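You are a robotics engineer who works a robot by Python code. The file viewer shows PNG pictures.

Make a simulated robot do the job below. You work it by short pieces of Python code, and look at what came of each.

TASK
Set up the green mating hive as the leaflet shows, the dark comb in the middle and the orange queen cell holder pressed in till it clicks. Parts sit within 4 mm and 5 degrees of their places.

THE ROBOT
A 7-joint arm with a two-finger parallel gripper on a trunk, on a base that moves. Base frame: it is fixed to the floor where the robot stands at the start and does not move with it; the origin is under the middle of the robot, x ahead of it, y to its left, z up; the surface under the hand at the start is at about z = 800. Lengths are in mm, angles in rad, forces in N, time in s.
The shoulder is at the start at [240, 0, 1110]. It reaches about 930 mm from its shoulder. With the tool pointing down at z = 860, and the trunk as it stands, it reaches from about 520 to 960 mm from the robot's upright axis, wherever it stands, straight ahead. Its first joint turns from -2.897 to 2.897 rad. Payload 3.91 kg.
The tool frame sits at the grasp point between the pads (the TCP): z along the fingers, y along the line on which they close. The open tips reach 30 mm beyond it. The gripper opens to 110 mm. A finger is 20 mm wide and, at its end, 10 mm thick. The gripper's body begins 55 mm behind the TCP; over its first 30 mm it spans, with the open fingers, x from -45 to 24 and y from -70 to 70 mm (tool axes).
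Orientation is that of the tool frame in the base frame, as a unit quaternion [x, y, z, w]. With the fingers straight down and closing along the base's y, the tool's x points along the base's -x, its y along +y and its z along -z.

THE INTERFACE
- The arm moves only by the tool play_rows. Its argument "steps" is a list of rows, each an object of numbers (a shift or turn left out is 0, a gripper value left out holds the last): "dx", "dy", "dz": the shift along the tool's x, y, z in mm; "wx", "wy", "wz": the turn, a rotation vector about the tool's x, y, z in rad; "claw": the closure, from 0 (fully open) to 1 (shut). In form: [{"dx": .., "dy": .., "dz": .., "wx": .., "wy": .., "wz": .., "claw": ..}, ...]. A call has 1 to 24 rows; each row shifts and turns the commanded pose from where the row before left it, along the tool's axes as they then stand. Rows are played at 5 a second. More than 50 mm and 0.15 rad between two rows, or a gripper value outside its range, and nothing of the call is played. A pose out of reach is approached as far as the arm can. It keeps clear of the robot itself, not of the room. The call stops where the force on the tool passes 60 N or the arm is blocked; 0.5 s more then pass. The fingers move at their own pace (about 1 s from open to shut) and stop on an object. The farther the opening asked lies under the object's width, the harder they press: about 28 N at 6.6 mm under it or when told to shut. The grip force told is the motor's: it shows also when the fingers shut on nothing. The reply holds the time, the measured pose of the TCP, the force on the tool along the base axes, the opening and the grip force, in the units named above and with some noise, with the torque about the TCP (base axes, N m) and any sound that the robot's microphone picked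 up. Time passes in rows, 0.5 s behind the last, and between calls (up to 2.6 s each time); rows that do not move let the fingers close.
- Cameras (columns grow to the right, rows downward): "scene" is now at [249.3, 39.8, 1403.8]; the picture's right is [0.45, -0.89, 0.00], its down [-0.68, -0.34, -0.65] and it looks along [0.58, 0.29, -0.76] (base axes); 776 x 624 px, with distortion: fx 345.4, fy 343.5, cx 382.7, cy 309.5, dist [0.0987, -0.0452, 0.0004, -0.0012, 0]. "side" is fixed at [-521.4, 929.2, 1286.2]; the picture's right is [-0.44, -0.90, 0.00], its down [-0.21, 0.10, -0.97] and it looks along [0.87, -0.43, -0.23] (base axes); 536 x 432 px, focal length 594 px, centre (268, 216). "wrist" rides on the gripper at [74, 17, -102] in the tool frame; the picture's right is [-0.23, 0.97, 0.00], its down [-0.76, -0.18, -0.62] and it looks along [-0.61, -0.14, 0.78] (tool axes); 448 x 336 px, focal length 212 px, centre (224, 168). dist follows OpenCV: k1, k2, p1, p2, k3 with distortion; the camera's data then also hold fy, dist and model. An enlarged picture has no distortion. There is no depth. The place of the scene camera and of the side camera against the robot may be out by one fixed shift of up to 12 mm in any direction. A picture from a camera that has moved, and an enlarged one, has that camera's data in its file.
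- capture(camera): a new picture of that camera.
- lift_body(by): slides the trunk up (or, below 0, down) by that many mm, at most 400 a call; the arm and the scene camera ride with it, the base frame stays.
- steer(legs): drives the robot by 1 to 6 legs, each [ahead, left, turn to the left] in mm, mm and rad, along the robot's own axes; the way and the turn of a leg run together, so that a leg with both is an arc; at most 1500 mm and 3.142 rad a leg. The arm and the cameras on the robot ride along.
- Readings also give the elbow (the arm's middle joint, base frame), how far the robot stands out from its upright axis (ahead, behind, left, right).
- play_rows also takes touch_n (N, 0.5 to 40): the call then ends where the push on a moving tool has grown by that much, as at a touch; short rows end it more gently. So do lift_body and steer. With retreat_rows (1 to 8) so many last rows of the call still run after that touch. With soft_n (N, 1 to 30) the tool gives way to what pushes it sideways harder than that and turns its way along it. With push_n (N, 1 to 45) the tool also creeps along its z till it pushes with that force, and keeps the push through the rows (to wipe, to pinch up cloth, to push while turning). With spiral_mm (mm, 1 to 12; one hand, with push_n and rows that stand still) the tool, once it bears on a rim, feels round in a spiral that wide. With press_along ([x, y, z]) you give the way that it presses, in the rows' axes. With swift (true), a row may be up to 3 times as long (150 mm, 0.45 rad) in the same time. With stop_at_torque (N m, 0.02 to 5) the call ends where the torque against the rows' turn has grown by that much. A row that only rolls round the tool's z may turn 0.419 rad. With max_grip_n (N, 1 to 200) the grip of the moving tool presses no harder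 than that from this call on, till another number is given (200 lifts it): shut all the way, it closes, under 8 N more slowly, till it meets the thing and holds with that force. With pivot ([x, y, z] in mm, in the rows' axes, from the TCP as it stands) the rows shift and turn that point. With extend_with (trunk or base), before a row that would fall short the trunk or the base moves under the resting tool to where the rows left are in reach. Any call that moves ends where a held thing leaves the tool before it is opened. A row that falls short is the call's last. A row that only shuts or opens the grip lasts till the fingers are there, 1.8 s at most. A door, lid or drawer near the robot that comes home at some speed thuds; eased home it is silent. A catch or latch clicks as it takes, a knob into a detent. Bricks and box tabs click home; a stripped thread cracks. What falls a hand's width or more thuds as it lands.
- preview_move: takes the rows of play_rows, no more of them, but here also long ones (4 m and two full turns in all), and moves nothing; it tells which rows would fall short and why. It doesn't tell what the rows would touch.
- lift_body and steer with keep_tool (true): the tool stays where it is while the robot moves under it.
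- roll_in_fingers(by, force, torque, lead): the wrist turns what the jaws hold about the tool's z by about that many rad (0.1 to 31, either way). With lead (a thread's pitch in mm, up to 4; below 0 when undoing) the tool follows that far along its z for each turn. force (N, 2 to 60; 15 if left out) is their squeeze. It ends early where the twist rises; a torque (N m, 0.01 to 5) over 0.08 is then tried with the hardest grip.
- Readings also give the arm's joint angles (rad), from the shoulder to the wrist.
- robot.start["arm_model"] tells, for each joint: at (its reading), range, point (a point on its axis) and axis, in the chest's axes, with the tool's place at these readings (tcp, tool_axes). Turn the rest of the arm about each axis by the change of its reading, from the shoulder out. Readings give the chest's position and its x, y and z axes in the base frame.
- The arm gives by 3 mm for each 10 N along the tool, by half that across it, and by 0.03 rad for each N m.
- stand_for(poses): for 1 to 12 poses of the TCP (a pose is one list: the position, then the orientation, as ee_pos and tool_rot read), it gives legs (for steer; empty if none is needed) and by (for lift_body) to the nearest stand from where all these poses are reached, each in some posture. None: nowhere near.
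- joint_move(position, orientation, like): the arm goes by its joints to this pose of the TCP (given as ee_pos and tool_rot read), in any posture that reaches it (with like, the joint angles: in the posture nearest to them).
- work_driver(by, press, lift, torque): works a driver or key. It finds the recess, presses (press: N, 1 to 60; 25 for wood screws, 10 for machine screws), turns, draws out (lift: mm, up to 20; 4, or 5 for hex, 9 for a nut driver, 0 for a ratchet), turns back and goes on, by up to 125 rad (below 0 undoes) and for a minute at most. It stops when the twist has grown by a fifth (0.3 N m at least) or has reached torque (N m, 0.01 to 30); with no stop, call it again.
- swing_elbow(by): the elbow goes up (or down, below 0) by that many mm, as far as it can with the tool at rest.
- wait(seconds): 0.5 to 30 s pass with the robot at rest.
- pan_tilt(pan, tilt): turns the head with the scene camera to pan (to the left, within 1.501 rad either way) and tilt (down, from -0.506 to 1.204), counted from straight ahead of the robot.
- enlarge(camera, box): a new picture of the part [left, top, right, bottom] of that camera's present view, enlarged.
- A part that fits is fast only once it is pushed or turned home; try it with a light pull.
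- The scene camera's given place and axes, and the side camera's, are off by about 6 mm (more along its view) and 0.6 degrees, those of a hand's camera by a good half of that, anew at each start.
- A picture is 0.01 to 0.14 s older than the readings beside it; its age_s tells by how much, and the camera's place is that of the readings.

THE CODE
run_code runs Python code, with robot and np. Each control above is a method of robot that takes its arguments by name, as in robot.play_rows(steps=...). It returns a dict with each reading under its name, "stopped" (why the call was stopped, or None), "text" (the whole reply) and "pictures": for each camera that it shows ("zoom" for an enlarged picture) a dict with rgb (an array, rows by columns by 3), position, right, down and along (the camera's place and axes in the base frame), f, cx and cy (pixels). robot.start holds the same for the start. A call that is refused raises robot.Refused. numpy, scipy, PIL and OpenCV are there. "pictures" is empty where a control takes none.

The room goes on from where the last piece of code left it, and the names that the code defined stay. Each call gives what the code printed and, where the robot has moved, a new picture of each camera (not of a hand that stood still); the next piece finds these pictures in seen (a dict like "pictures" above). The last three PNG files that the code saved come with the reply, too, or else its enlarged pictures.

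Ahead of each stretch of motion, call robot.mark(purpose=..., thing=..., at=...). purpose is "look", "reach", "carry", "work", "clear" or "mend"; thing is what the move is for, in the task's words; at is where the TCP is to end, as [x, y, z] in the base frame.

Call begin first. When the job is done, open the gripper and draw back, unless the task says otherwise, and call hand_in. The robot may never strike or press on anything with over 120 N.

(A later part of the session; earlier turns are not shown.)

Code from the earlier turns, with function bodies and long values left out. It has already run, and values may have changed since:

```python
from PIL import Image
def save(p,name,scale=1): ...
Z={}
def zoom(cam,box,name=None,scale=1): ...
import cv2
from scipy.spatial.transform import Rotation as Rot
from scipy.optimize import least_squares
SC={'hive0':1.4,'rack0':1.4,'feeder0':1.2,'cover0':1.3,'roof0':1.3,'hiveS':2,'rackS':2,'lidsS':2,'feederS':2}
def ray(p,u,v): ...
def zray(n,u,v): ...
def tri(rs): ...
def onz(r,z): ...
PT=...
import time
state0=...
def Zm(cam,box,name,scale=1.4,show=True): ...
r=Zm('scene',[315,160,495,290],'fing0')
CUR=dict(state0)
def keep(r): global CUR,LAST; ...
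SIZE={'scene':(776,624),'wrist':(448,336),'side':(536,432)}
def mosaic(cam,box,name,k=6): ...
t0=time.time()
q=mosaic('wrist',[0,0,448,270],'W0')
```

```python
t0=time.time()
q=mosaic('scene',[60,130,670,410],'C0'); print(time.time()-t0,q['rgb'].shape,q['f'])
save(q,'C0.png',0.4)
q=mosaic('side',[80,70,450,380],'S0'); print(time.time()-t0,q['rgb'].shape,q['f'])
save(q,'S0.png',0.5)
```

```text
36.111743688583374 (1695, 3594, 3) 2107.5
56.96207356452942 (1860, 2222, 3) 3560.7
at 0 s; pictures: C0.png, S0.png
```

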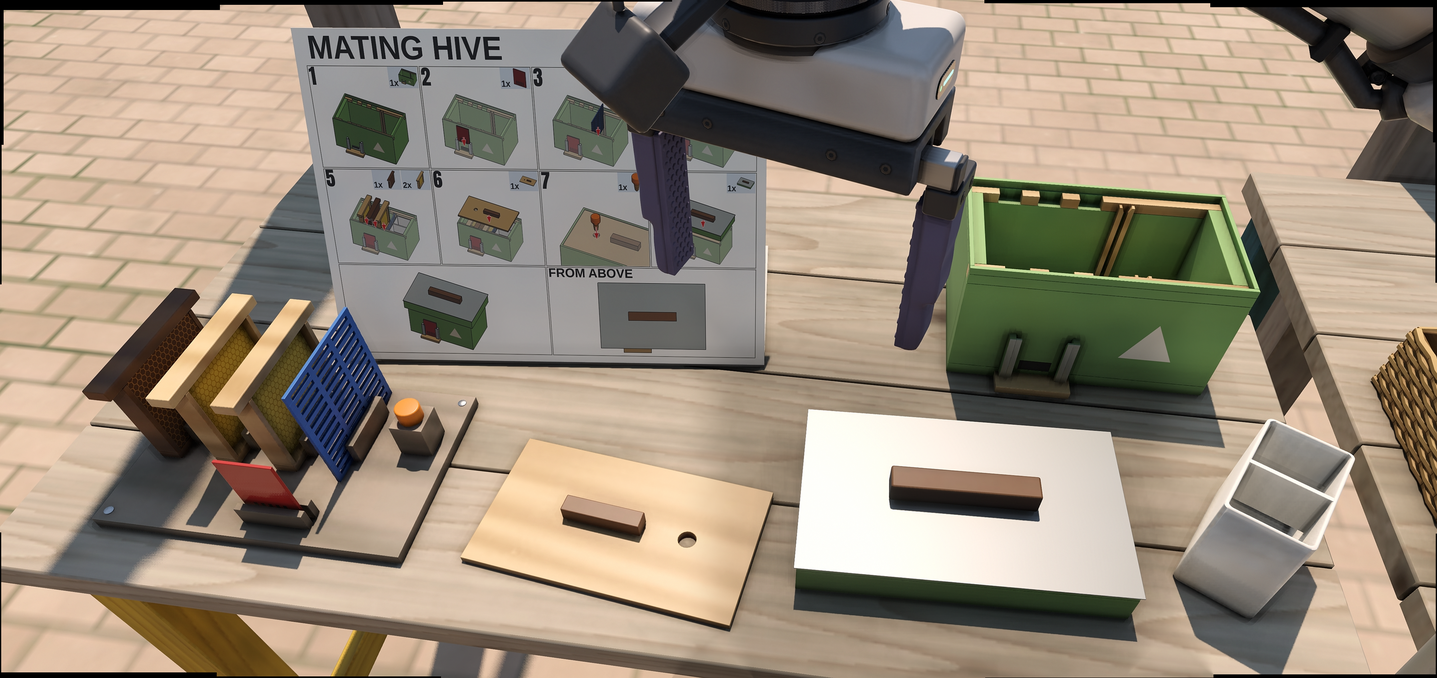

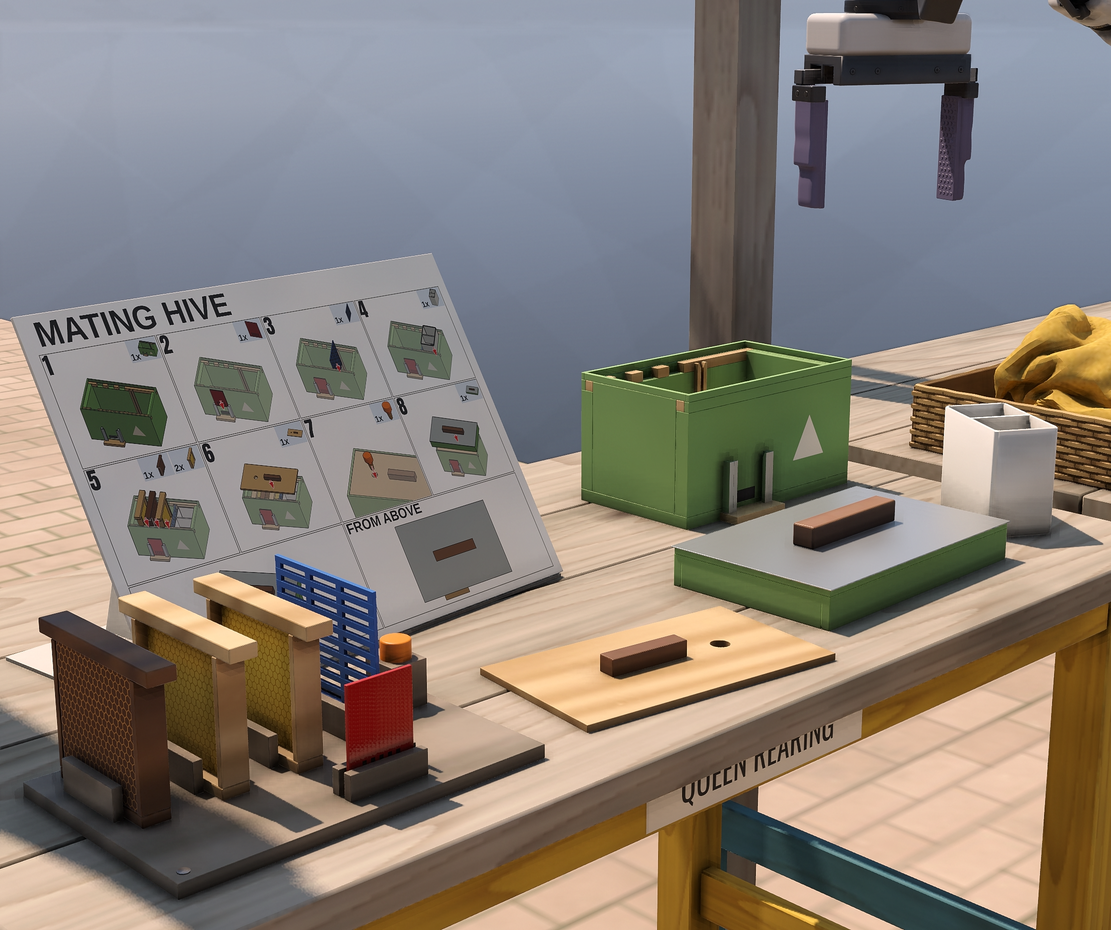

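```python
for n in ['hive0','rack0','feeder0','cover0','roof0','hiveS','rackS','lidsS','feederS','fing0','fingS','fingW']: Z[n]['st']=dict(state0)
Z['W0h']=Z['W0']; SC['W0h']=0.5
Z['C0h']=Z['C0']; SC['C0h']=0.4
Z['S0h']=Z['S0']; SC['S0h']=0.5
COR={'scene':np.zeros(6),'side':np.zeros(6),'wrist':np.zeros(6)}
def camRT(p,cor=None):
    c=(cor or COR)[p['cam']]
    R=np.stack([p['right'],p['down'],p['along']],1)
    U,_,Vt=np.linalg.svd(R); R=U@Vt
    return R@Rot.from_rotvec(c[3:]/1000).as_matrix(), np.array(p['position'])+R@c[:3]
def proj(n,X,cor=None):
    p=Z[n]; R,o=camRT(p,cor); Y=(np.atleast_2d(X)-o)@R
    return (Y[:,:2]/Y[:,2:]*p['f']+[p['cx'],p['cy']])*SC.get(n,1)
def zray(n,u,v):
    p=Z[n]; s=SC.get(n,1); R,o=camRT(p)
    d=R@np.array([(u/s-p['cx'])/p['f'],(v/s-p['cy'])/p['f'],1]); return o,d/np.linalg.norm(d)
def toolT(st): return Rot.from_quat(st['tool_rot']).as_matrix(),np.array(st['ee_pos'],float)
for k,uv in {'rBL':(795,403),'rBR':(539,539),'rFL':(685,216),'rFR':(403,411),'cBL':(1111,157),'cBR':(777,294),'cFR':(714,104),'chole':(827.5,172),'hFLb':(711,522)}.items():
    PT[k].append(('W0h',)+uv)
PT['screwBR']=[('rack0',997,391),('W0h',1247,134)]
PT['rhBL']=[('roof0',322,275),('lidsS',629,264),('W0h',669,392)]
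PT['rhFR']=[('roof0',695,353),('lidsS',815,222)]
PT['chBL']=[('cover0',364,305),('lidsS',275,503),('W0h',1007,112)]
PT['chBR']=[('cover0',577,353),('lidsS',413,468),('W0h',897,161)]
TP={'s1':[('fingS',384,272),('W0h',1065,595)],
's2':[('fingS',479,270),('fing0',287,176),('W0h',848,628)],
's3':[('fingS',702,266),('fing0',595,255),('W0h',391,698)],
's4':[('fingS',791,264),('fing0',731,290),('W0h',229,724)],
'fLn':[('fingS',277,786),('fing0',207,554),('W0h',897,318)],
'fLf':[('fing0',254,505),('W0h',897,395)],
'fRn':[('fingS',762,756),('fing0',754,729),('W0h',433,420)],
'fRf':[('fingS',700,749),('W0h',466,480)]}
def toolpts(g):
    sx,sz,y1,y2,fx,fy,fz=g
    return {'s1':(sx,y1,sz),'s2':(sx,y2,sz),'s3':(sx,-y2,sz),'s4':(sx,-y1,sz),'fLn':(fx,fy,fz),'fLf':(-fx,fy,fz),'fRn':(fx,-fy,fz),'fRf':(-fx,-fy,fz)}
names=list(PT)
X0=np.array([tri([zray(*a) for a in PT[k]])[0] for k in names])
levels=[['hFLt','hFRt','hBRt'],['hFLb','hFRb'],['rBL','rBR','rFL','rFR'],['cBL','cBR','cFL','cFR','chole'],['kFL','kFR'],['screwFL','screwBR'],['dkFL','dkBL','l1FL','l1BL','l2FL','l2BL']]
def resid(x,verbose=False):
    cor={'scene':x[:6],'side':x[6:12],'wrist':x[12:18]}; g=x[18:25]; X=dict(zip(names,x[25:].reshape(-1,3)))
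    r=[]
    for k in names:
        for n,u,v in PT[k]:
            e=(proj(n,X[k],cor)[0]-(u,v)); r+=list(e/1.2)
            if verbose and np.abs(e).max()>2: print(k,n,e)
    tp=toolpts(g)
    for k in TP:
        for n,u,v in TP[k]:
            R,o=toolT(Z[n]['st']); e=(proj(n,o+R@tp[k],cor)[0]-(u,v)); r+=list(e/(1.5 if k[0]=='s' else 4))
            if verbose: print(k,n,e)
    for L in levels:
        z=np.array([X[k][2] for k in L]); r+=list((z-z.mean())/0.3)
    r+=list(x[:3]/8)+list(x[3:6]/10)+list(x[6:9]/8)+list(x[9:12]/10)+list(x[12:15]/3)+list(x[15:18]/5)
    r+=[(g[4]-10)/1,(g[5]-55)/0.7,(g[6]-30)/0.7]
    return np.array(r)
x0=np.r_[np.zeros(18),[20,-65,55,30,10,55,30],X0.ravel()]
sol=least_squares(resid,x0,loss='soft_l1')
x=sol.x; resid(x,True)
print(x[:18].reshape(3,6),x[18:25],sol.cost)
cov=np.linalg.inv(sol.jac.T@sol.jac); print(np.sqrt(np.diag(cov))[:31])
COR={'scene':x[:6],'side':x[6:12],'wrist':x[12:18]}
P=dict(zip(names,x[25:].reshape(-1,3)))
for k in names: print(k,P[k])
```

```text
hFRt hiveS [-2.34  0.17]
hBRt hive0 [-0.39 -2.87]
cFR W0h [-1.01  2.77]
doorR rack0 [0.3  2.19]
chBR lidsS [-2.53 -1.11]
s1 fingS [ 0.79 -0.54]
s1 W0h [0.02 0.12]
s2 fingS [-0.32 -0.17]
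s2 fing0 [-0.13 -0.09]
s2 W0h [-0.12  0.36]
s3 fingS [-0.27 -0.05]
s3 fing0 [0.61 0.29]
s3 W0h [0.48 0.22]
s4 fingS [0.16 0.39]
s4 fing0 [0.09 0.13]
s4 W0h [-0.35 -0.86]
fLn fingS [-0.36 -1.2 ]
fLn fing0 [-1.1  1.1]
fLn W0h [-0.37  0.4 ]
fLf fing0 [-0.81 -6.28]
fLf W0h [ 0.64 -2.47]
fRn fingS [-1.83  1.68]
fRn fing0 [-1.65  0.62]
fRn W0h [ 1.32 -1.46]
fRf fingS [-0.76 -1.28]
fRf W0h [ 0.95 -0.91]
[[-4.96  0.25  5.87 -6.29  1.3  15.56]
 [ 3.15  4.99  2.56 -6.86 -3.65 -2.22]
 [ 1.83 -1.27 -3.71 -0.19  6.34  5.22]] [ 22.94 -63.5   45.56  25.01   9.46  55.42  29.99] 36.44471956698733
[0.86 1.03 2.45 2.02 2.13 1.95 3.55 2.22 7.61 1.56 2.6  1.47 0.26 0.65 1.16 2.24 2.12 1.9  0.54 0.95 0.32 0.19 0.4  0.42 0.69 2.34 1.1  1.72 3.15 2.13 1.76]
hFLt [847.99 136.06 930.62]
hFRt [920.79 -91.7  930.94]
hBRt [1052.12  -49.52  930.71]
hFLb [847.77 135.08 802.99]
hFRb [920.16 -92.77 802.65]
triT [899.01 -30.48 884.97]
triL [892.82  -8.66 842.07]
triR [906.41 -52.71 842.29]
rBL [714.62 225.81 837.12]
rBR [803.47 -20.16 837.05]
rFL [561.88 170.92 837.22]
rFR [650.66 -75.4  837.09]
cBL [597.31 450.18 807.91]
cBR [638.16 224.5  807.95]
cFL [469.36 427.19 807.83]
cFR [510.36 200.95 807.75]
chole [564.26 268.23 808.03]
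doorL [426.92 609.9  883.83]
doorR [442.24 562.31 883.48]
exF [483.01 571.   919.07]
exB [583.43 602.48 919.4 ]
dkFL [422.6  727.36 913.24]
dkFR [429.95 709.16 912.06]
dkBL [541.46 765.7  913.41]
dkBR [548.86 747.65 912.53]
l1FL [439.11 675.48 913.41]
l1FR [445.54 656.69 913.06]
l1BL [558.36 713.33 913.45]
l1BR [564.81 695.43 913.19]
l2FL [455.56 623.6  913.35]
l2FR [461.95 604.66 912.95]
l2BL [575.09 661.49 913.34]
l2BR [581.42 643.68 912.99]
orange [550.53 532.2  859.36]
kFL [362.95 729.37 811.69]
kFR [446.04 470.22 811.58]
screwFL [374.87 723.7  813.15]
fBL [ 803.93 -119.67  904.24]
fBR [ 792.7  -180.52  904.18]
fFL [703.99 -98.39 903.  ]
fFR [ 691.45 -159.34  903.37]
screwBR [602.05 529.83 813.15]
rhBL [672.35 134.13 856.17]
rhFR [693.1   16.76 856.49]
chBL [552.23 375.29 821.9 ]
chBR [564.19 307.82 822.32]
at 0 s; pictures: none, as the robot has not moved
```

```python
from PIL import ImageDraw
def crop(n,box,mag,name=None,grid=50,lines=None,pts=None,gamma=1,rot=False):
    p=Z[n]; l,t,r,b=[int(x) for x in box]
    a=p['rgb']
    if gamma!=1: a=(255*(a/255.)**gamma).astype(np.uint8)
    im=Image.fromarray(a).crop((l,t,r,b)).resize((int((r-l)*mag),int((b-t)*mag)),Image.BICUBIC)
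    d=ImageDraw.Draw(im)
    if lines is not None:
        for L in lines:
            uv=(proj(n,np.array(L[:2],float))/SC.get(n,1)-(l,t))*mag
            d.line([tuple(uv[0]),tuple(uv[1])],fill=L[2] if len(L)>2 else (255,0,255),width=1)
    if pts is not None:
        for X in pts:
            u,v=(proj(n,np.array(X,float))[0]/SC.get(n,1)-(l,t))*mag
            d.line([u-5,v,u+5,v],fill=(0,255,255)); d.line([u,v-5,u,v+5],fill=(0,255,255))
    if name:
        q=dict(p); q.update(f=p['f']*mag,cx=(p['cx']-l)*mag,cy=(p['cy']-t)*mag); q['rgb']=np.array(Image.fromarray(p['rgb']).crop((l,t,r,b)).resize(im.size,Image.BICUBIC)); Z[name]=q; SC[name]=1
        im.save(name+'.png')
    return im
def around(n,X,half,size,name,**k):
    u,v=proj(n,X)[0]/SC.get(n,1)
    hx,hy=(half,half*0.8) if np.isscalar(half) else half
    return crop(n,[u-hx,v-hy,u+hx,v+hy],size/(2*hx),name,**k)
G=np.array([862,62,835.])
around('C0',G,130,1100,'gC',gamma=0.7);around('S0',G,110,1100,'gS',gamma=0.7);around('W0',G,110,1100,'gW',gamma=0.7)
```

```text
at 0 s; pictures: gC.png, gS.png, gW.png
```

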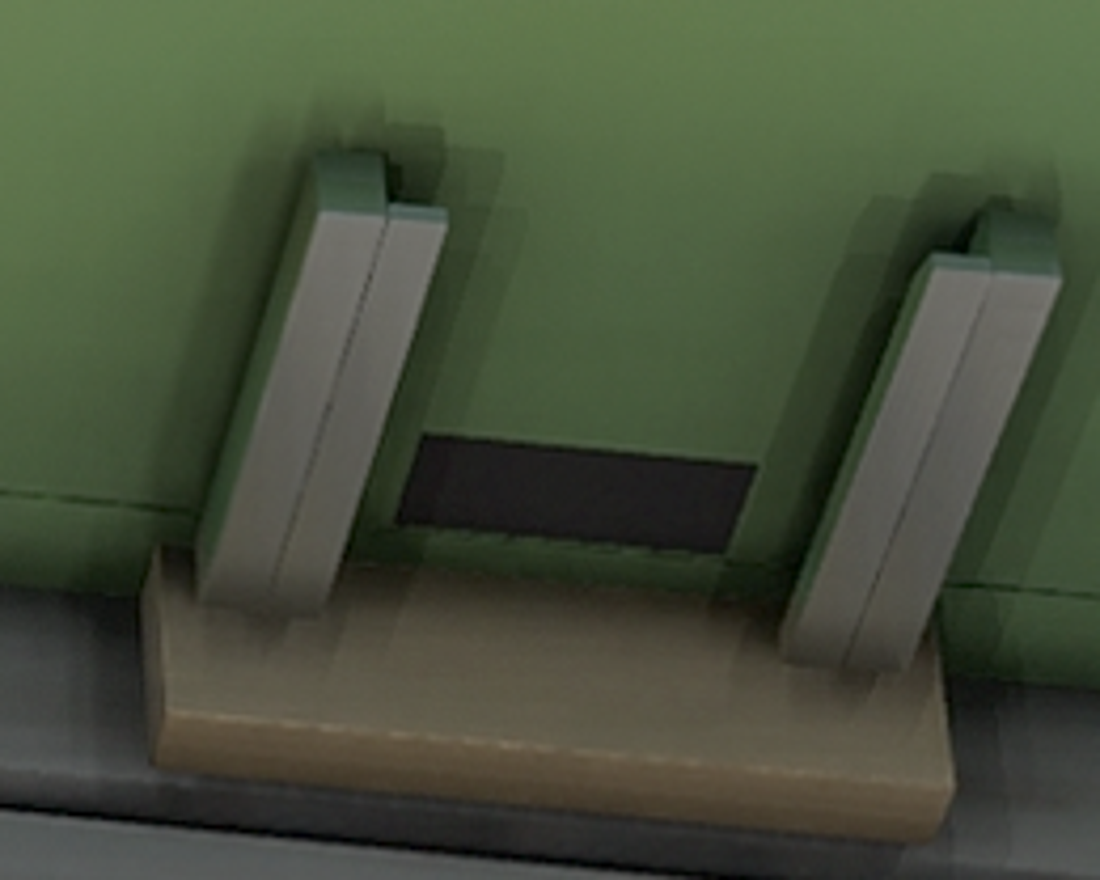

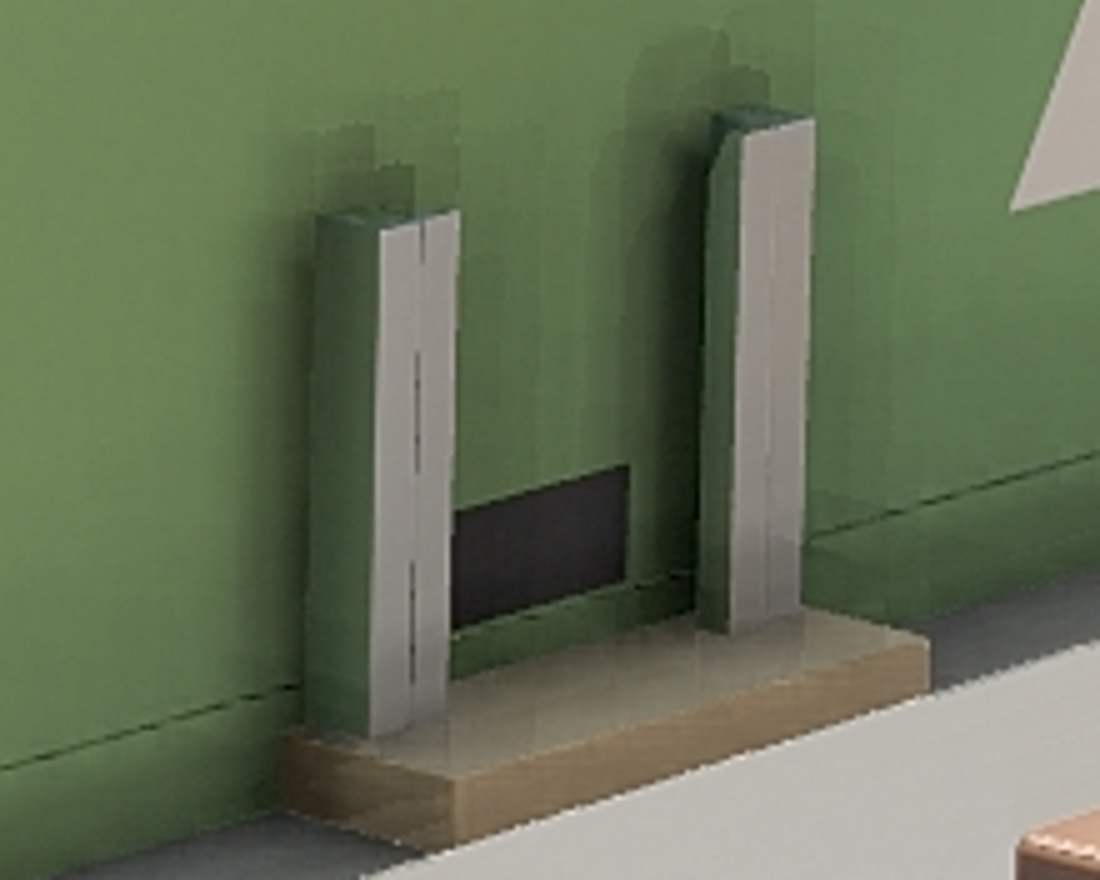

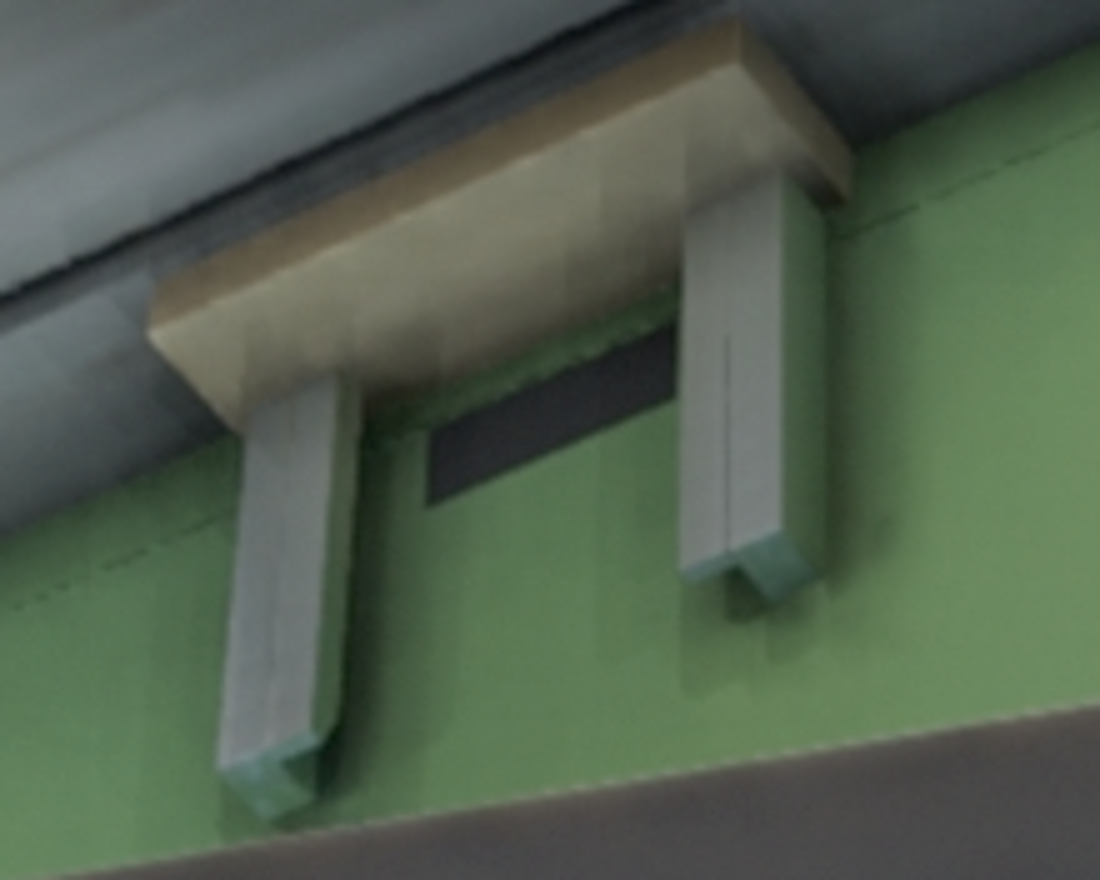

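```python
class Fr:
    def __init__(s,x,y,z,th): s.o=np.array([x,y,z],float); s.th=th; s.R=Rot.from_euler('z',th-np.pi/2).as_matrix()   # th: heading of b axis
    def w(s,*p): 
        p=np.array(p[0] if len(p)==1 else p,float); return s.o+p@s.R.T
    def l(s,X): return (np.array(X,float)-s.o)@s.R
d=P['hFRt']-P['hFLt']; th=np.arctan2(d[1],d[0])+np.pi/2
c=(P['hFLt']+P['hBRt'])/2
H=Fr(c[0],c[1],802.7,th); print(H.o,np.degrees(th))
for k in ['hFLt','hFRt','hBRt','hFLb','hFRb','triT','triL','triR']: print(k,H.l(P[k]))
def T3(*obs):
    X,e=tri([zray(*a) for a in obs]); return X,max(e)
GP={'gLo':[('gC',319,210),('gS',381,231),('gW',780,529)],
'gLi':[('gC',447,223),('gS',459,210),('gW',681,572)],
'gRi':[('gC',931,266),('gS',743,138),('gW',314,728)],
'gRo':[('gC',1060,278),('gS',814,119),('gW',219,767)],
'gLob':[('gC',315,152),('gS',317,214),('gW',818,577)],
'gLmb':[('gC',383,156),('gW',772,601)],
'gLfoot':[('gC',200,602),('gS',370,738),('gW',781,172)],
'gRfoot':[('gC',908,669),('gS',801,607)],
'boardFL':[('gC',165,711),('gS',454,778),('gW',742,64)],
'boardFR':[('gC',953,785),('gS',930,640),('gW',150,332)],
'entTR':[('gC',758,465),('gS',630,464),('gW',427,508)],
}
for k,v in GP.items():
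    X,e=T3(*v); print(k,H.l(X),round(e,2))
around('C0',H.w(0,0,110),(400,230),1500,'tC',gamma=0.8);around('S0',H.w(0,0,125),(290,110),1500,'tS',gamma=0.8)
```

```text
[950.05  43.27 802.7 ] 17.72582032431017
hFLt [-119.46  -68.97  127.92]
hFRt [119.66 -68.97 128.24]
hBRt [119.46  68.97 128.01]
hFLb [-118.59  -69.48    0.29]
hFRb [120.48 -69.89  -0.05]
triT [ 54.71 -71.08  82.27]
triL [ 32.04 -70.32  39.37]
triR [ 78.14 -70.8   39.59]
gLo [-70.36 -78.29  57.38] 0.04
gLi [-59.63 -78.47  57.48] 0.17
gRi [-18.95 -78.54  57.35] 0.29
gRo [ -8.19 -78.47  57.24] 0.31
gLob [-70.32 -70.84  57.4 ] 0.43
gLmb [-64.33 -69.8   56.47] 0.04
gLfoot [-70.21 -78.13   8.24] 0.16
gRfoot [ -7.8  -78.51   8.75] 0.07
boardFL [-73.92 -91.79   7.92] 0.28
boardFR [ -4.93 -91.88   7.78] 0.25
entTR [-24.67 -70.68  24.6 ] 0.37
at 0 s; pictures: tC.png, tS.png
```

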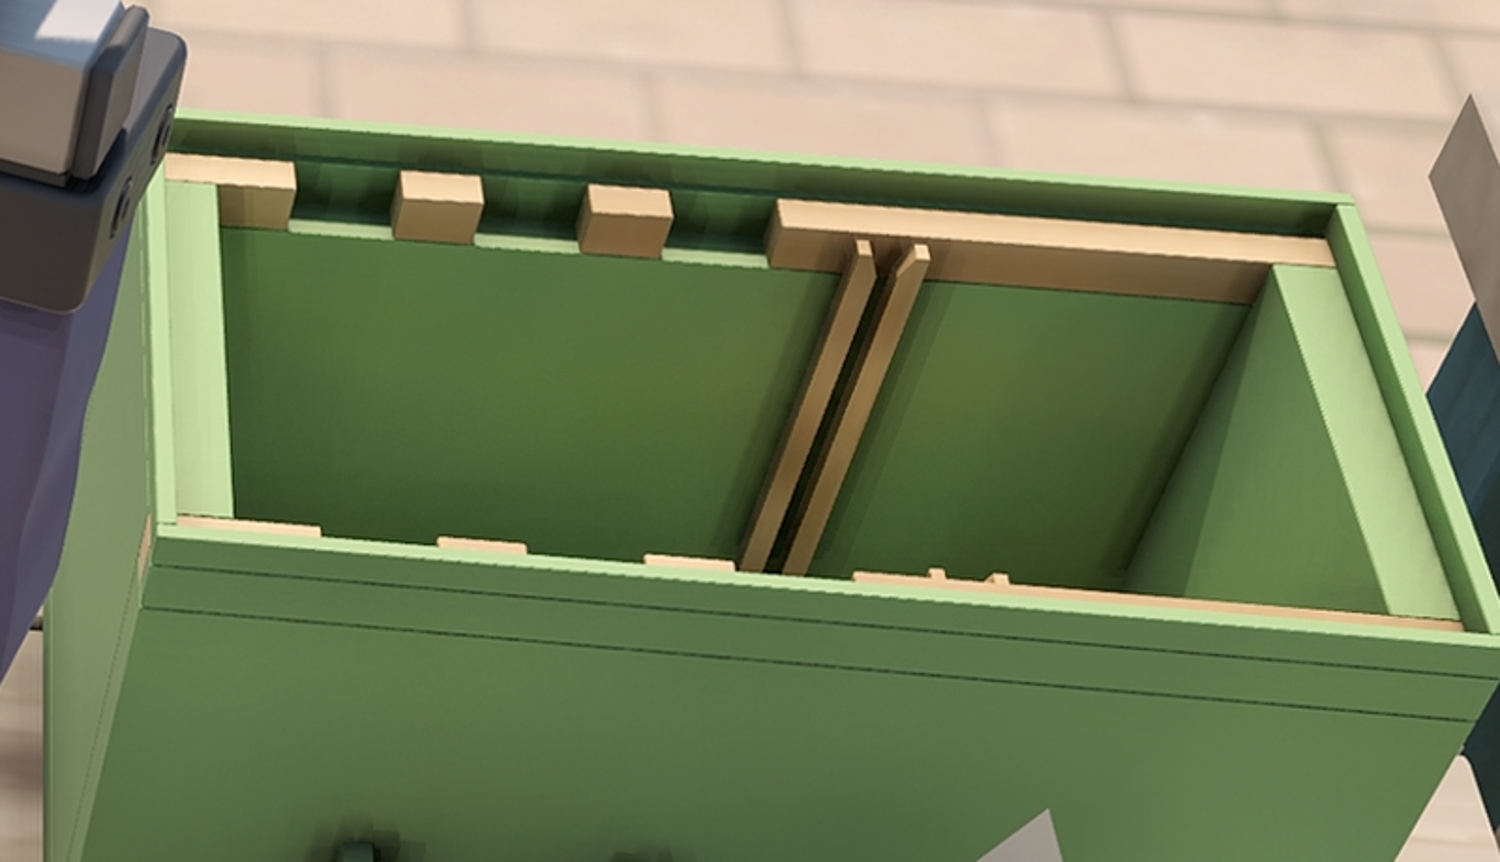

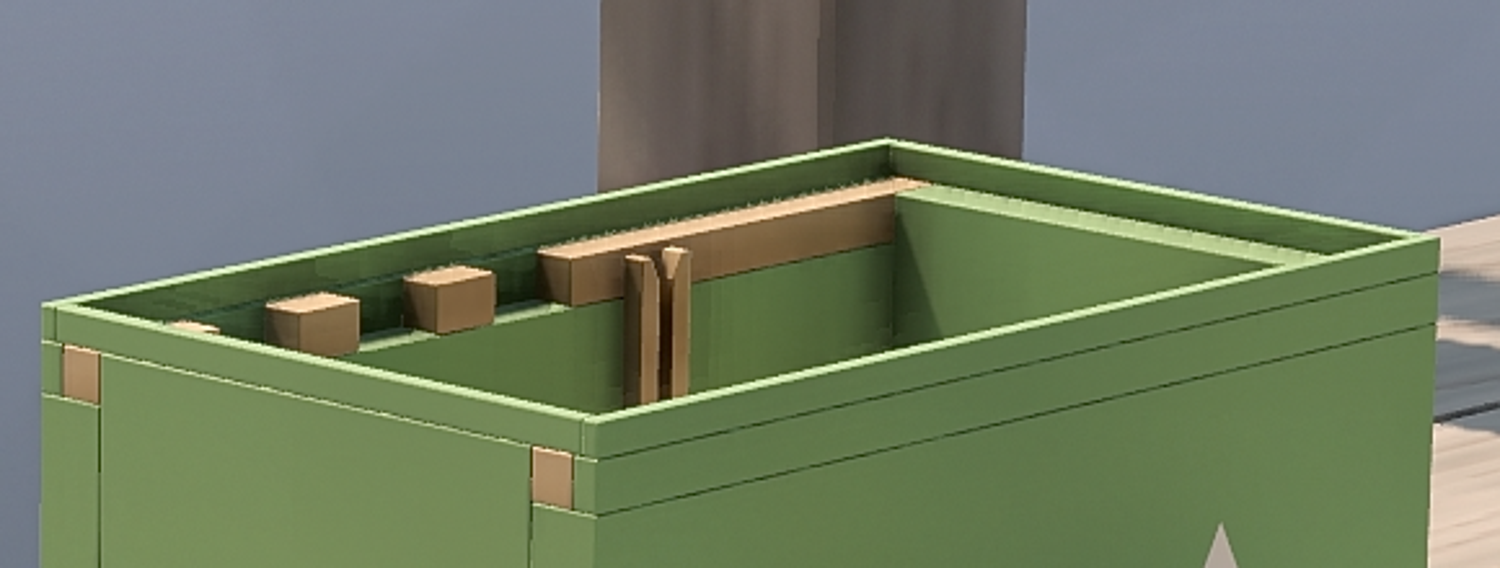

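```python
HP={'b1TL':[('tC',400,198),('tS',300,312)],
'b1TR':[('tC',484,205),('tS',359,299)],
'b1BL':[('tC',393,237)],
'b2TL':[('tC',589,212),('tS',438,284)],
'b2TR':[('tC',673,218),('tS',495,272)],
'b2BL':[('tC',578,251),('tS',437,334)],
'b2BR':[('tC',662,258),('tS',495,319)],
'b2TLb':[('tC',589,184),('tS',404,274)],
'b3TL':[('tC',781,227),('tS',571,258)],
'b3BL':[('tC',767,267),('tS',571,306)],
'b3TLb':[('tC',777,199),('tS',537,251)],
'inBR':[('tC',1274,265),('tS',895,191)],
'rimBRi':[('tC',1336,205),('tS',889,146)],
'rimFLi':[('tC',176,524),('tS',594,413)],
'r1o':[('tC',858,253),('tS',642,263)],
'r2o':[('tC',930,259),('tS',690,251)],
'FL':[('tC',157,535),('tS',597,425)],
'BR':[('tC',1353,194),('tS',888,138)],
}
for k,v in HP.items():
    if len(v)>1:
        X,e=T3(*v); print(k,H.l(X),round(e,2))
def onH(F,obs,axis,val):
    o,d=zray(*obs); o=F.l(o); d=d@F.R
    return o+d*(val-o[axis])/d[axis]
for nm,uv in dict(b0TR=(296,191),b1TL=(400,198),b1TR=(484,205),b2TL=(589,212),b2TR=(673,218),b3TL=(781,227),inBL=(218,184),inBR=(1274,265),f0=(320,527),f1a=(438,537),f1b=(526,543),f2a=(645,554),f2b=(734,562),f3=(853,572),ra=(858,253),rb=(871,254),rc=(917,258),rd=(930,259),fra=(930,569),frb=(944,570),frc=(993,574),frd=(1007,575)).items():
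    print(nm,onH(H,('tC',)+uv,2,120.5))
around('C0',[470,600,865],(330,290),1400,'rC',gamma=0.8);around('S0',[480,630,865],(560,380),1500,'rS',gamma=0.8)
```

```text
b1TL [-66.79  54.15 120.89] 0.24
b1TR [-50.01  54.63 120.71] 0.51
b2TL [-29.23  53.94 121.02] 0.21
b2TR [-12.54  54.52 120.83] 0.33
b2BL [-28.76  54.55 111.16] 0.1
b2BR [-12.13  54.58 111.41] 0.48
b2TLb [-28.52  63.52 121.36] 0.31
b3TL [  8.74  54.3  120.69] 0.28
b3BL [  8.78  54.13 111.21] 0.26
b3TLb [  9.04  63.71 120.76] 0.13
inBR [104.04  53.53 121.13] 0.46
rimBRi [115.97  65.94 127.31] 0.1
rimFLi [-115.68  -65.83  128.  ] 0.39
r1o [ 24.02  49.88 118.52] 0.11
r2o [ 37.87  49.57 118.85] 0.13
FL [-118.95  -69.16  127.21] 0.05
BR [119.64  69.33 127.97] 0.16
b0TR [-87.51  54.07 120.5 ]
b1TL [-66.65  54.34 120.5 ]
b1TR [-49.9   54.08 120.5 ]
b2TL [-29.01  54.37 120.5 ]
b2TR [-12.39  54.46 120.5 ]
b3TL [  8.83  54.13 120.5 ]
inBL [-103.21   54.49  120.5 ]
inBR [104.4  53.7 120.5]
f0 [-87.38 -54.19 120.5 ]
f1a [-65.76 -54.26 120.5 ]
f1b [-49.68 -53.89 120.5 ]
f2a [-28.11 -54.23 120.5 ]
f2b [-12.06 -54.41 120.5 ]
f3 [  9.31 -54.46 120.5 ]
ra [ 23.03  47.09 120.5 ]
rb [ 25.56  47.08 120.5 ]
rc [ 34.47  46.89 120.5 ]
rd [ 36.99  46.89 120.5 ]
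fra [ 23.45 -51.71 120.5 ]
frb [ 25.96 -51.67 120.5 ]
frc [ 34.71 -51.66 120.5 ]
frd [ 37.22 -51.61 120.5 ]
at 0 s; pictures: rC.png, rS.png
```

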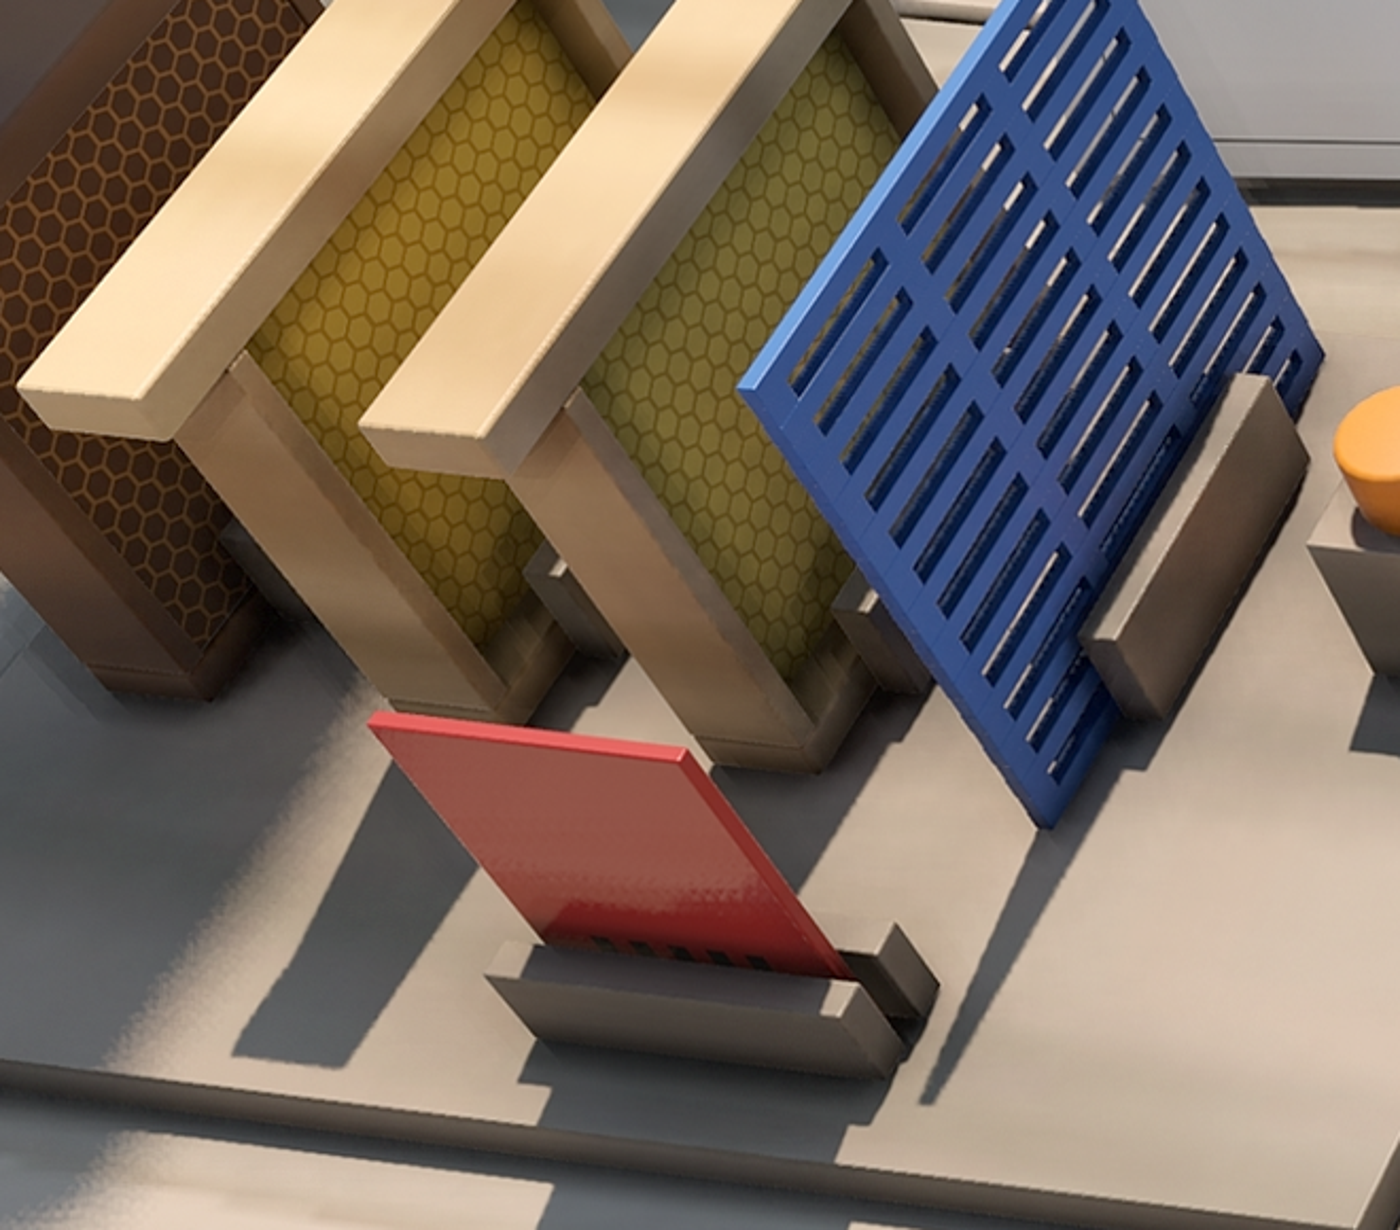

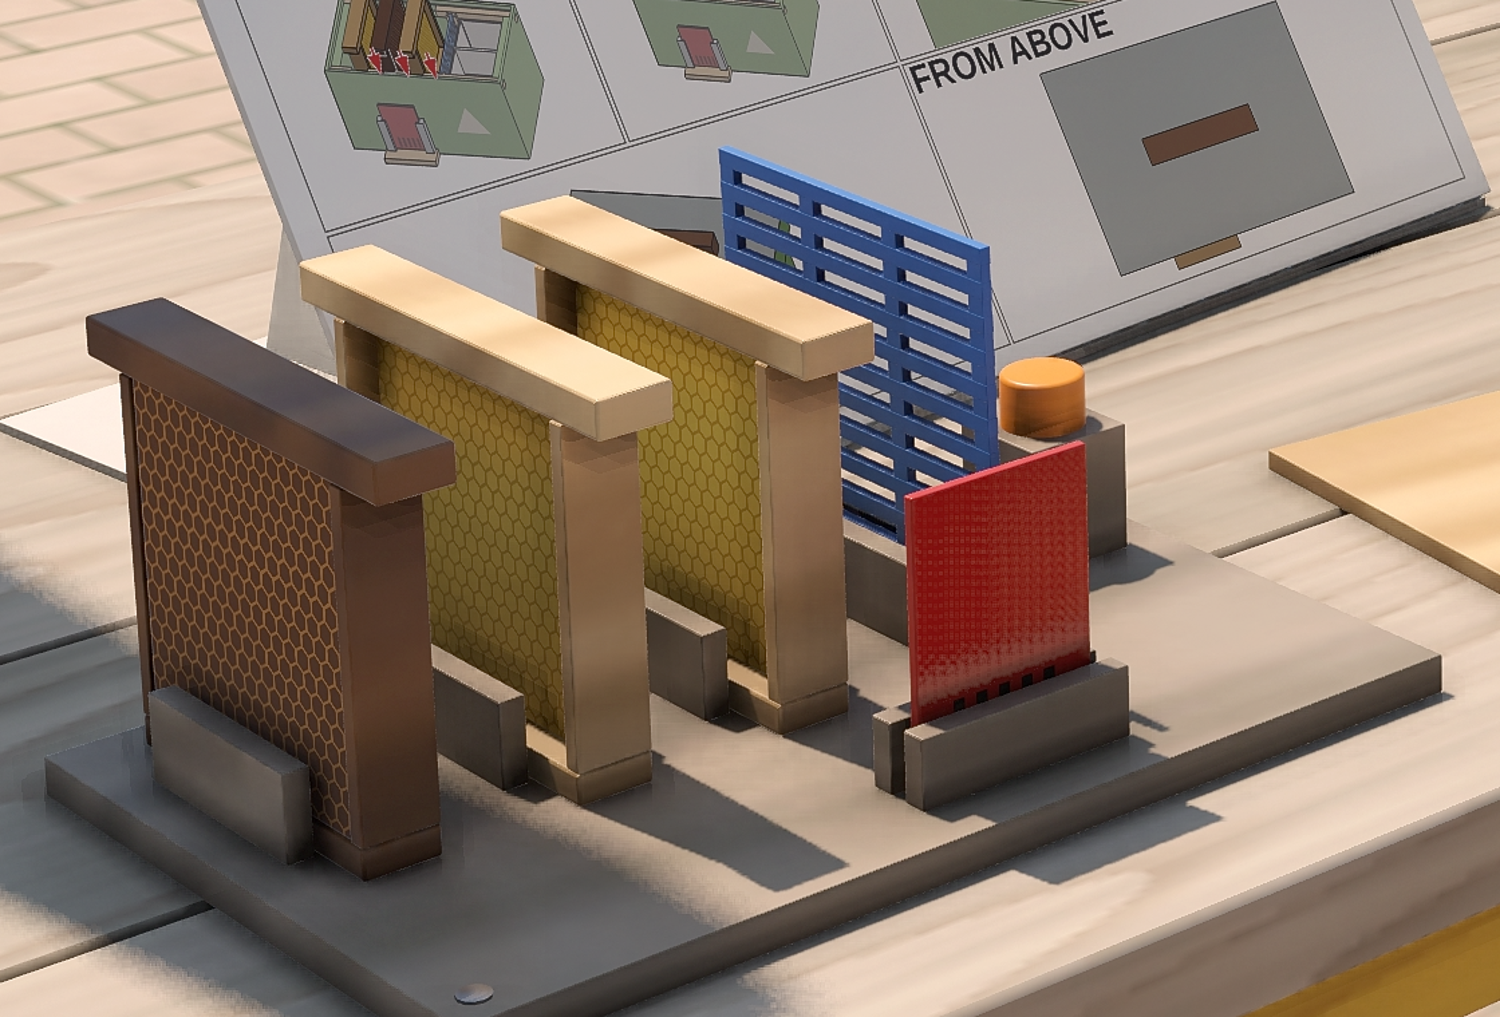

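```python
d=P['kFR']-P['kFL']; thK=np.arctan2(d[1],d[0])+np.pi/2
K=Fr(P['kFL'][0],P['kFL'][1],802.7,thK); print(np.degrees(thK))
RP={'dTLf':[('rC',368,724),('rS',911,498)],
'dTRf':[('rC',682,761),('rS',1085,444)],
'dTLb':[('rC',375,711),('rS',904,495)],
'dTRb':[('rC',688,748),('rS',1078,441)],
'sFL':[('rC',485,977),('rS',920,741)],
'sFR':[('rC',840,1018),('rS',1128,667)],
'sFLb':[('rC',507,941),('rS',903,733)],
'sFRbot':[('rC',886,1080),('rS',1129,735)],
'exFL':[('rC',737,388),('rS',979,250)],
'exFR':[('rC',751,389),('rS',990,246)],
'l1FL':[('rC',16,387),('rS',596,402)],
'l1FR':[('rC',141,400),('rS',671,381)],
'l2FL':[('rC',358,428),('rS',802,343)],
'l2FR':[('rC',483,437),('rS',873,323)],
'l2FRlow':[('rC',510,480),('rS',874,361)],
'l2botR':[('rC',820,772),('rS',848,711)],
'l2botL':[('rC',715,765),('rS',781,734)],
'l1botR':[('rC',526,724),('rS',652,780)],
'dkbotR':[('rC',212,700),('rS',441,855)],
'l2sideR':[('rC',566,406),('rS',837,374)],
}
for k,v in RP.items():
    X,e=T3(*v); print(k,K.l(X),round(e,2))
for k in ['exF','exB','dkFL','dkFR','dkBL','dkBR','l1FL','l1FR','l1BL','l1BR','l2FL','l2FR','l2BL','l2BR','orange','kFR']: print(k,K.l(P[k]))
print('door back-proj',[onH(K,('rC',)+uv,2,81) for uv in [(368,724),(375,711),(682,761),(688,748)]])
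print('ex bottom',[onH(K,('rC',)+uv,2,9) for uv in [(1037,827),(1052,828),(1325,355)]])
```

```text
17.775997067145553
dTLf [133.62  23.36  81.09] 0.12
dTRf [182.94  23.37  80.72] 0.06
dTLb [133.42  25.68  81.2 ] 0.1
dTRb [182.72  25.64  80.87] 0.06
sFL [128.42  15.29  26.96] 0.42
sFR [187.6   15.09  27.11] 0.01
sFLb [128.41  21.87  26.92] 0.14
sFRbot [187.58  15.05  10.09] 0.11
exFL [185.97  65.35 116.31] 0.02
exFR [188.73  64.85 116.87] 0.1
l1FL [ 74.15  55.81 110.37] 0.05
l1FR [ 93.76  56.18 110.04] 0.02
l2FL [128.59  55.62 110.07] 0.25
l2FR [148.27  56.03 110.12] 0.08
l2FRlow [148.01  55.65 101.06] 0.02
l2botR [147.95  70.41  10.42] 0.09
l2botL [129.17  70.16  10.17] 0.44
l1botR [94.38 72.69 10.03] 0.83
dkbotR [38.72 70.74 10.38] 0.22
l2sideR [146.77  71.22  96.26] 2.66
exF [187.47  65.97 116.37]
exB [188.14 171.21 116.7 ]
dkFL [ 20.13  56.18 110.54]
dkFR [ 39.7   57.62 109.36]
dkBL [ 19.91 181.07 110.71]
dkBR [ 39.35 182.61 109.83]
l1FL [ 74.57  56.07 110.71]
l1FR [ 94.43  56.46 110.36]
l1BL [ 74.93 181.18 110.75]
l1BR [ 93.95 181.86 110.49]
l2FL [129.    55.89 110.65]
l2FR [148.99  56.19 110.25]
l2BL [129.41 181.28 110.64]
l2BR [148.3  181.88 110.29]
orange [245.02 118.42  56.66]
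kFR [272.14   0.     8.88]
door back-proj [array([133.65,  23.29,  81.  ]), array([133.34,  25.7 ,  81.  ]), array([183.23,  23.13,  81.  ]), array([182.88,  25.5 ,  81.  ])]
ex bottom [array([187.84,  65.59,   9.  ]), array([190.39,  65.74,   9.  ]), array([191.01, 172.24,   9.  ])]
at 0 s; pictures: none, as the robot has not moved
```

```python
for nm,o in {'leafTL':[('C0h',291,28),('S0h',12,317)],'leafBR':[('C0h',765,367),('S0h',563,572)]}.items():
    X,e=T3(*o); print(nm,X,e,K.l(X))
print('leafTR',onz(zray('S0h',432,253),1035), 'table edge',[K.l(onz(zray('C0h',*uv),802.7)) for uv in [(10,567),(900,668)]],[onz(zray('C0h',*uv),802.7) for uv in [(10,567),(900,668)]])
print('robot in K',K.l([2.6,3,0]),'hive in K',K.l(H.o))
def Rtool(psi_deg,lean_deg=0):
    # psi: yaw; lean>0: tool top leans toward tool +x (camera side), i.e. z turned about tool y
    R=Rot.from_euler('z',psi_deg,degrees=True)*Rot.from_quat([0,1,0,0])
    return (R*Rot.from_euler('y',-lean_deg,degrees=True)).as_matrix()
def pose(p,R): return [float(x) for x in p]+[float(x) for x in Rot.from_matrix(R).as_quat()]
ps=[pose(K.w(158,16,95),Rtool(17.75)),pose(H.w(-39,-80,95),Rtool(17.75)),pose(K.w(29.6,118,132),Rtool(17.75)),pose(K.w(29.6,118,260),Rtool(17.75)),
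pose(H.w(-77,0,270),Rtool(17.75)),pose(H.w(71,0,270),Rtool(-72)),pose(H.w(71,0,125),Rtool(-72)),pose([748,-139,915],Rtool(-102)),pose([554,334,840],Rtool(100)),pose(H.w(0,0,200),Rtool(108)),pose([682,75,868],Rtool(-70)),pose(H.w(31,0,280),Rtool(17.75))]
r=robot.stand_for(poses=ps); print(r['text'])
print(Rtool(0,10))
```

```text
leafTL [ 739.33  738.72 1065.11] 0.24321925893584856 [106.   361.26 262.41]
leafBR [773.68 297.52 806.37] 0.8919229624081709 [536.63 259.27   3.67]
leafTR [1112.13  278.54 1035.  ] table edge [array([-47.14, -47.8 ,   0.  ]), array([678.93, -35.4 ,   0.  ])] [array([303.05, 759.67, 802.7 ]), array([536.52,  72.05, 802.7 ])]
robot in K [ 581.68 -564.91 -802.7 ] hive in K [832.59 349.6    0.  ]
legs: [[150.0, 75.0, 0.0]]
by: 0.0
[[-0.98  0.    0.17]
 [ 0.    1.    0.  ]
 [-0.17  0.   -0.98]]
at 0 s; pictures: scene, wrist, side
```

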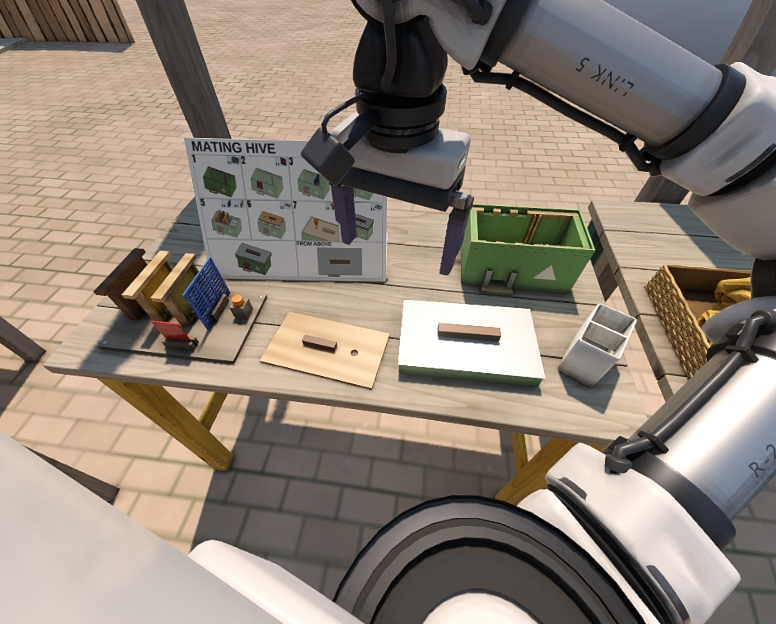

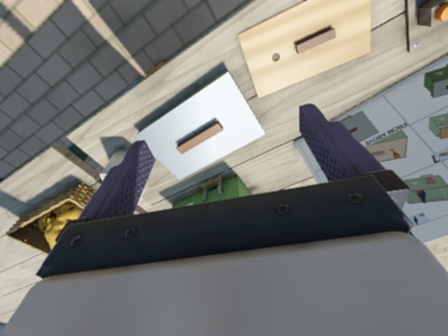

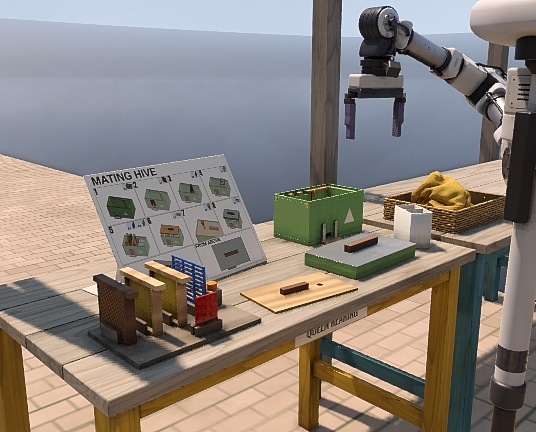

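```python
def rep(r):
    keep(r)
    print('stop:',r.get('stopped'),'| pos',r.get('ee_pos'),'rot',r.get('tool_rot'),'F',r.get('ft_force'),'T',r.get('torque'),'gap',r.get('finger_gap'),'gf',r.get('finger_force'))
    ex={k:v for k,v in r.items() if k not in ('stopped','text','pictures','ee_pos','tool_rot','ft_force','torque','finger_gap','finger_force','chest axes','stands out','head pan, tilt')}
    print('   ',ex)
    return r
robot.mark(purpose='reach',thing='red door slide',at=[float(x) for x in K.w(158.2,17,96)])
r=rep(robot.steer(legs=[[135,115,0]]))
print(r['text'])
```

```text
stop: None | pos [660.0, 276.1, 1167.7] rot [0.001, 1.0, 0.0, 0.001] F [0.8, -0.8, 0.0] T [-0.01, 0.0, -0.04] gap 109.9 gf 0.1
    {'clock': 1.8, 'joint angles': [0.597, 1.859, -0.949, 2.091, -0.981, 1.92, -1.447], 'elbow': [671.7, -55.6, 1230.0], 'trunk travel left (down, up)': [-625.0, 57.0], 'robot x, y, heading': [135.0, 109.8, 0.003], 'chest position': [273.9, 112.2, 1109.8]}
clock: 1.8
ee_pos: [660.0, 276.1, 1167.7]
tool_rot: [0.001, 1.0, 0.0, 0.001]
ft_force: [0.8, -0.8, 0.0]
torque: [-0.01, 0.0, -0.04]
finger_gap: 109.9
finger_force: 0.1
joint angles: [0.597, 1.859, -0.949, 2.091, -0.981, 1.92, -1.447]
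elbow: [671.7, -55.6, 1230.0]
trunk travel left (down, up): [-625.0, 57.0]
robot x, y, heading: [135.0, 109.8, 0.003]
stands out: [613.0, 340.0, 340.0, 340.0]
chest position: [273.9, 112.2, 1109.8]
chest axes: [[1.0, -0.0018, -0.0003], [0.0018, 1.0, -0.0003], [0.0003, 0.0003, 1.0]]
head pan, tilt: [0.466, 0.869]
at 2 s; pictures: scene, wrist, side
```

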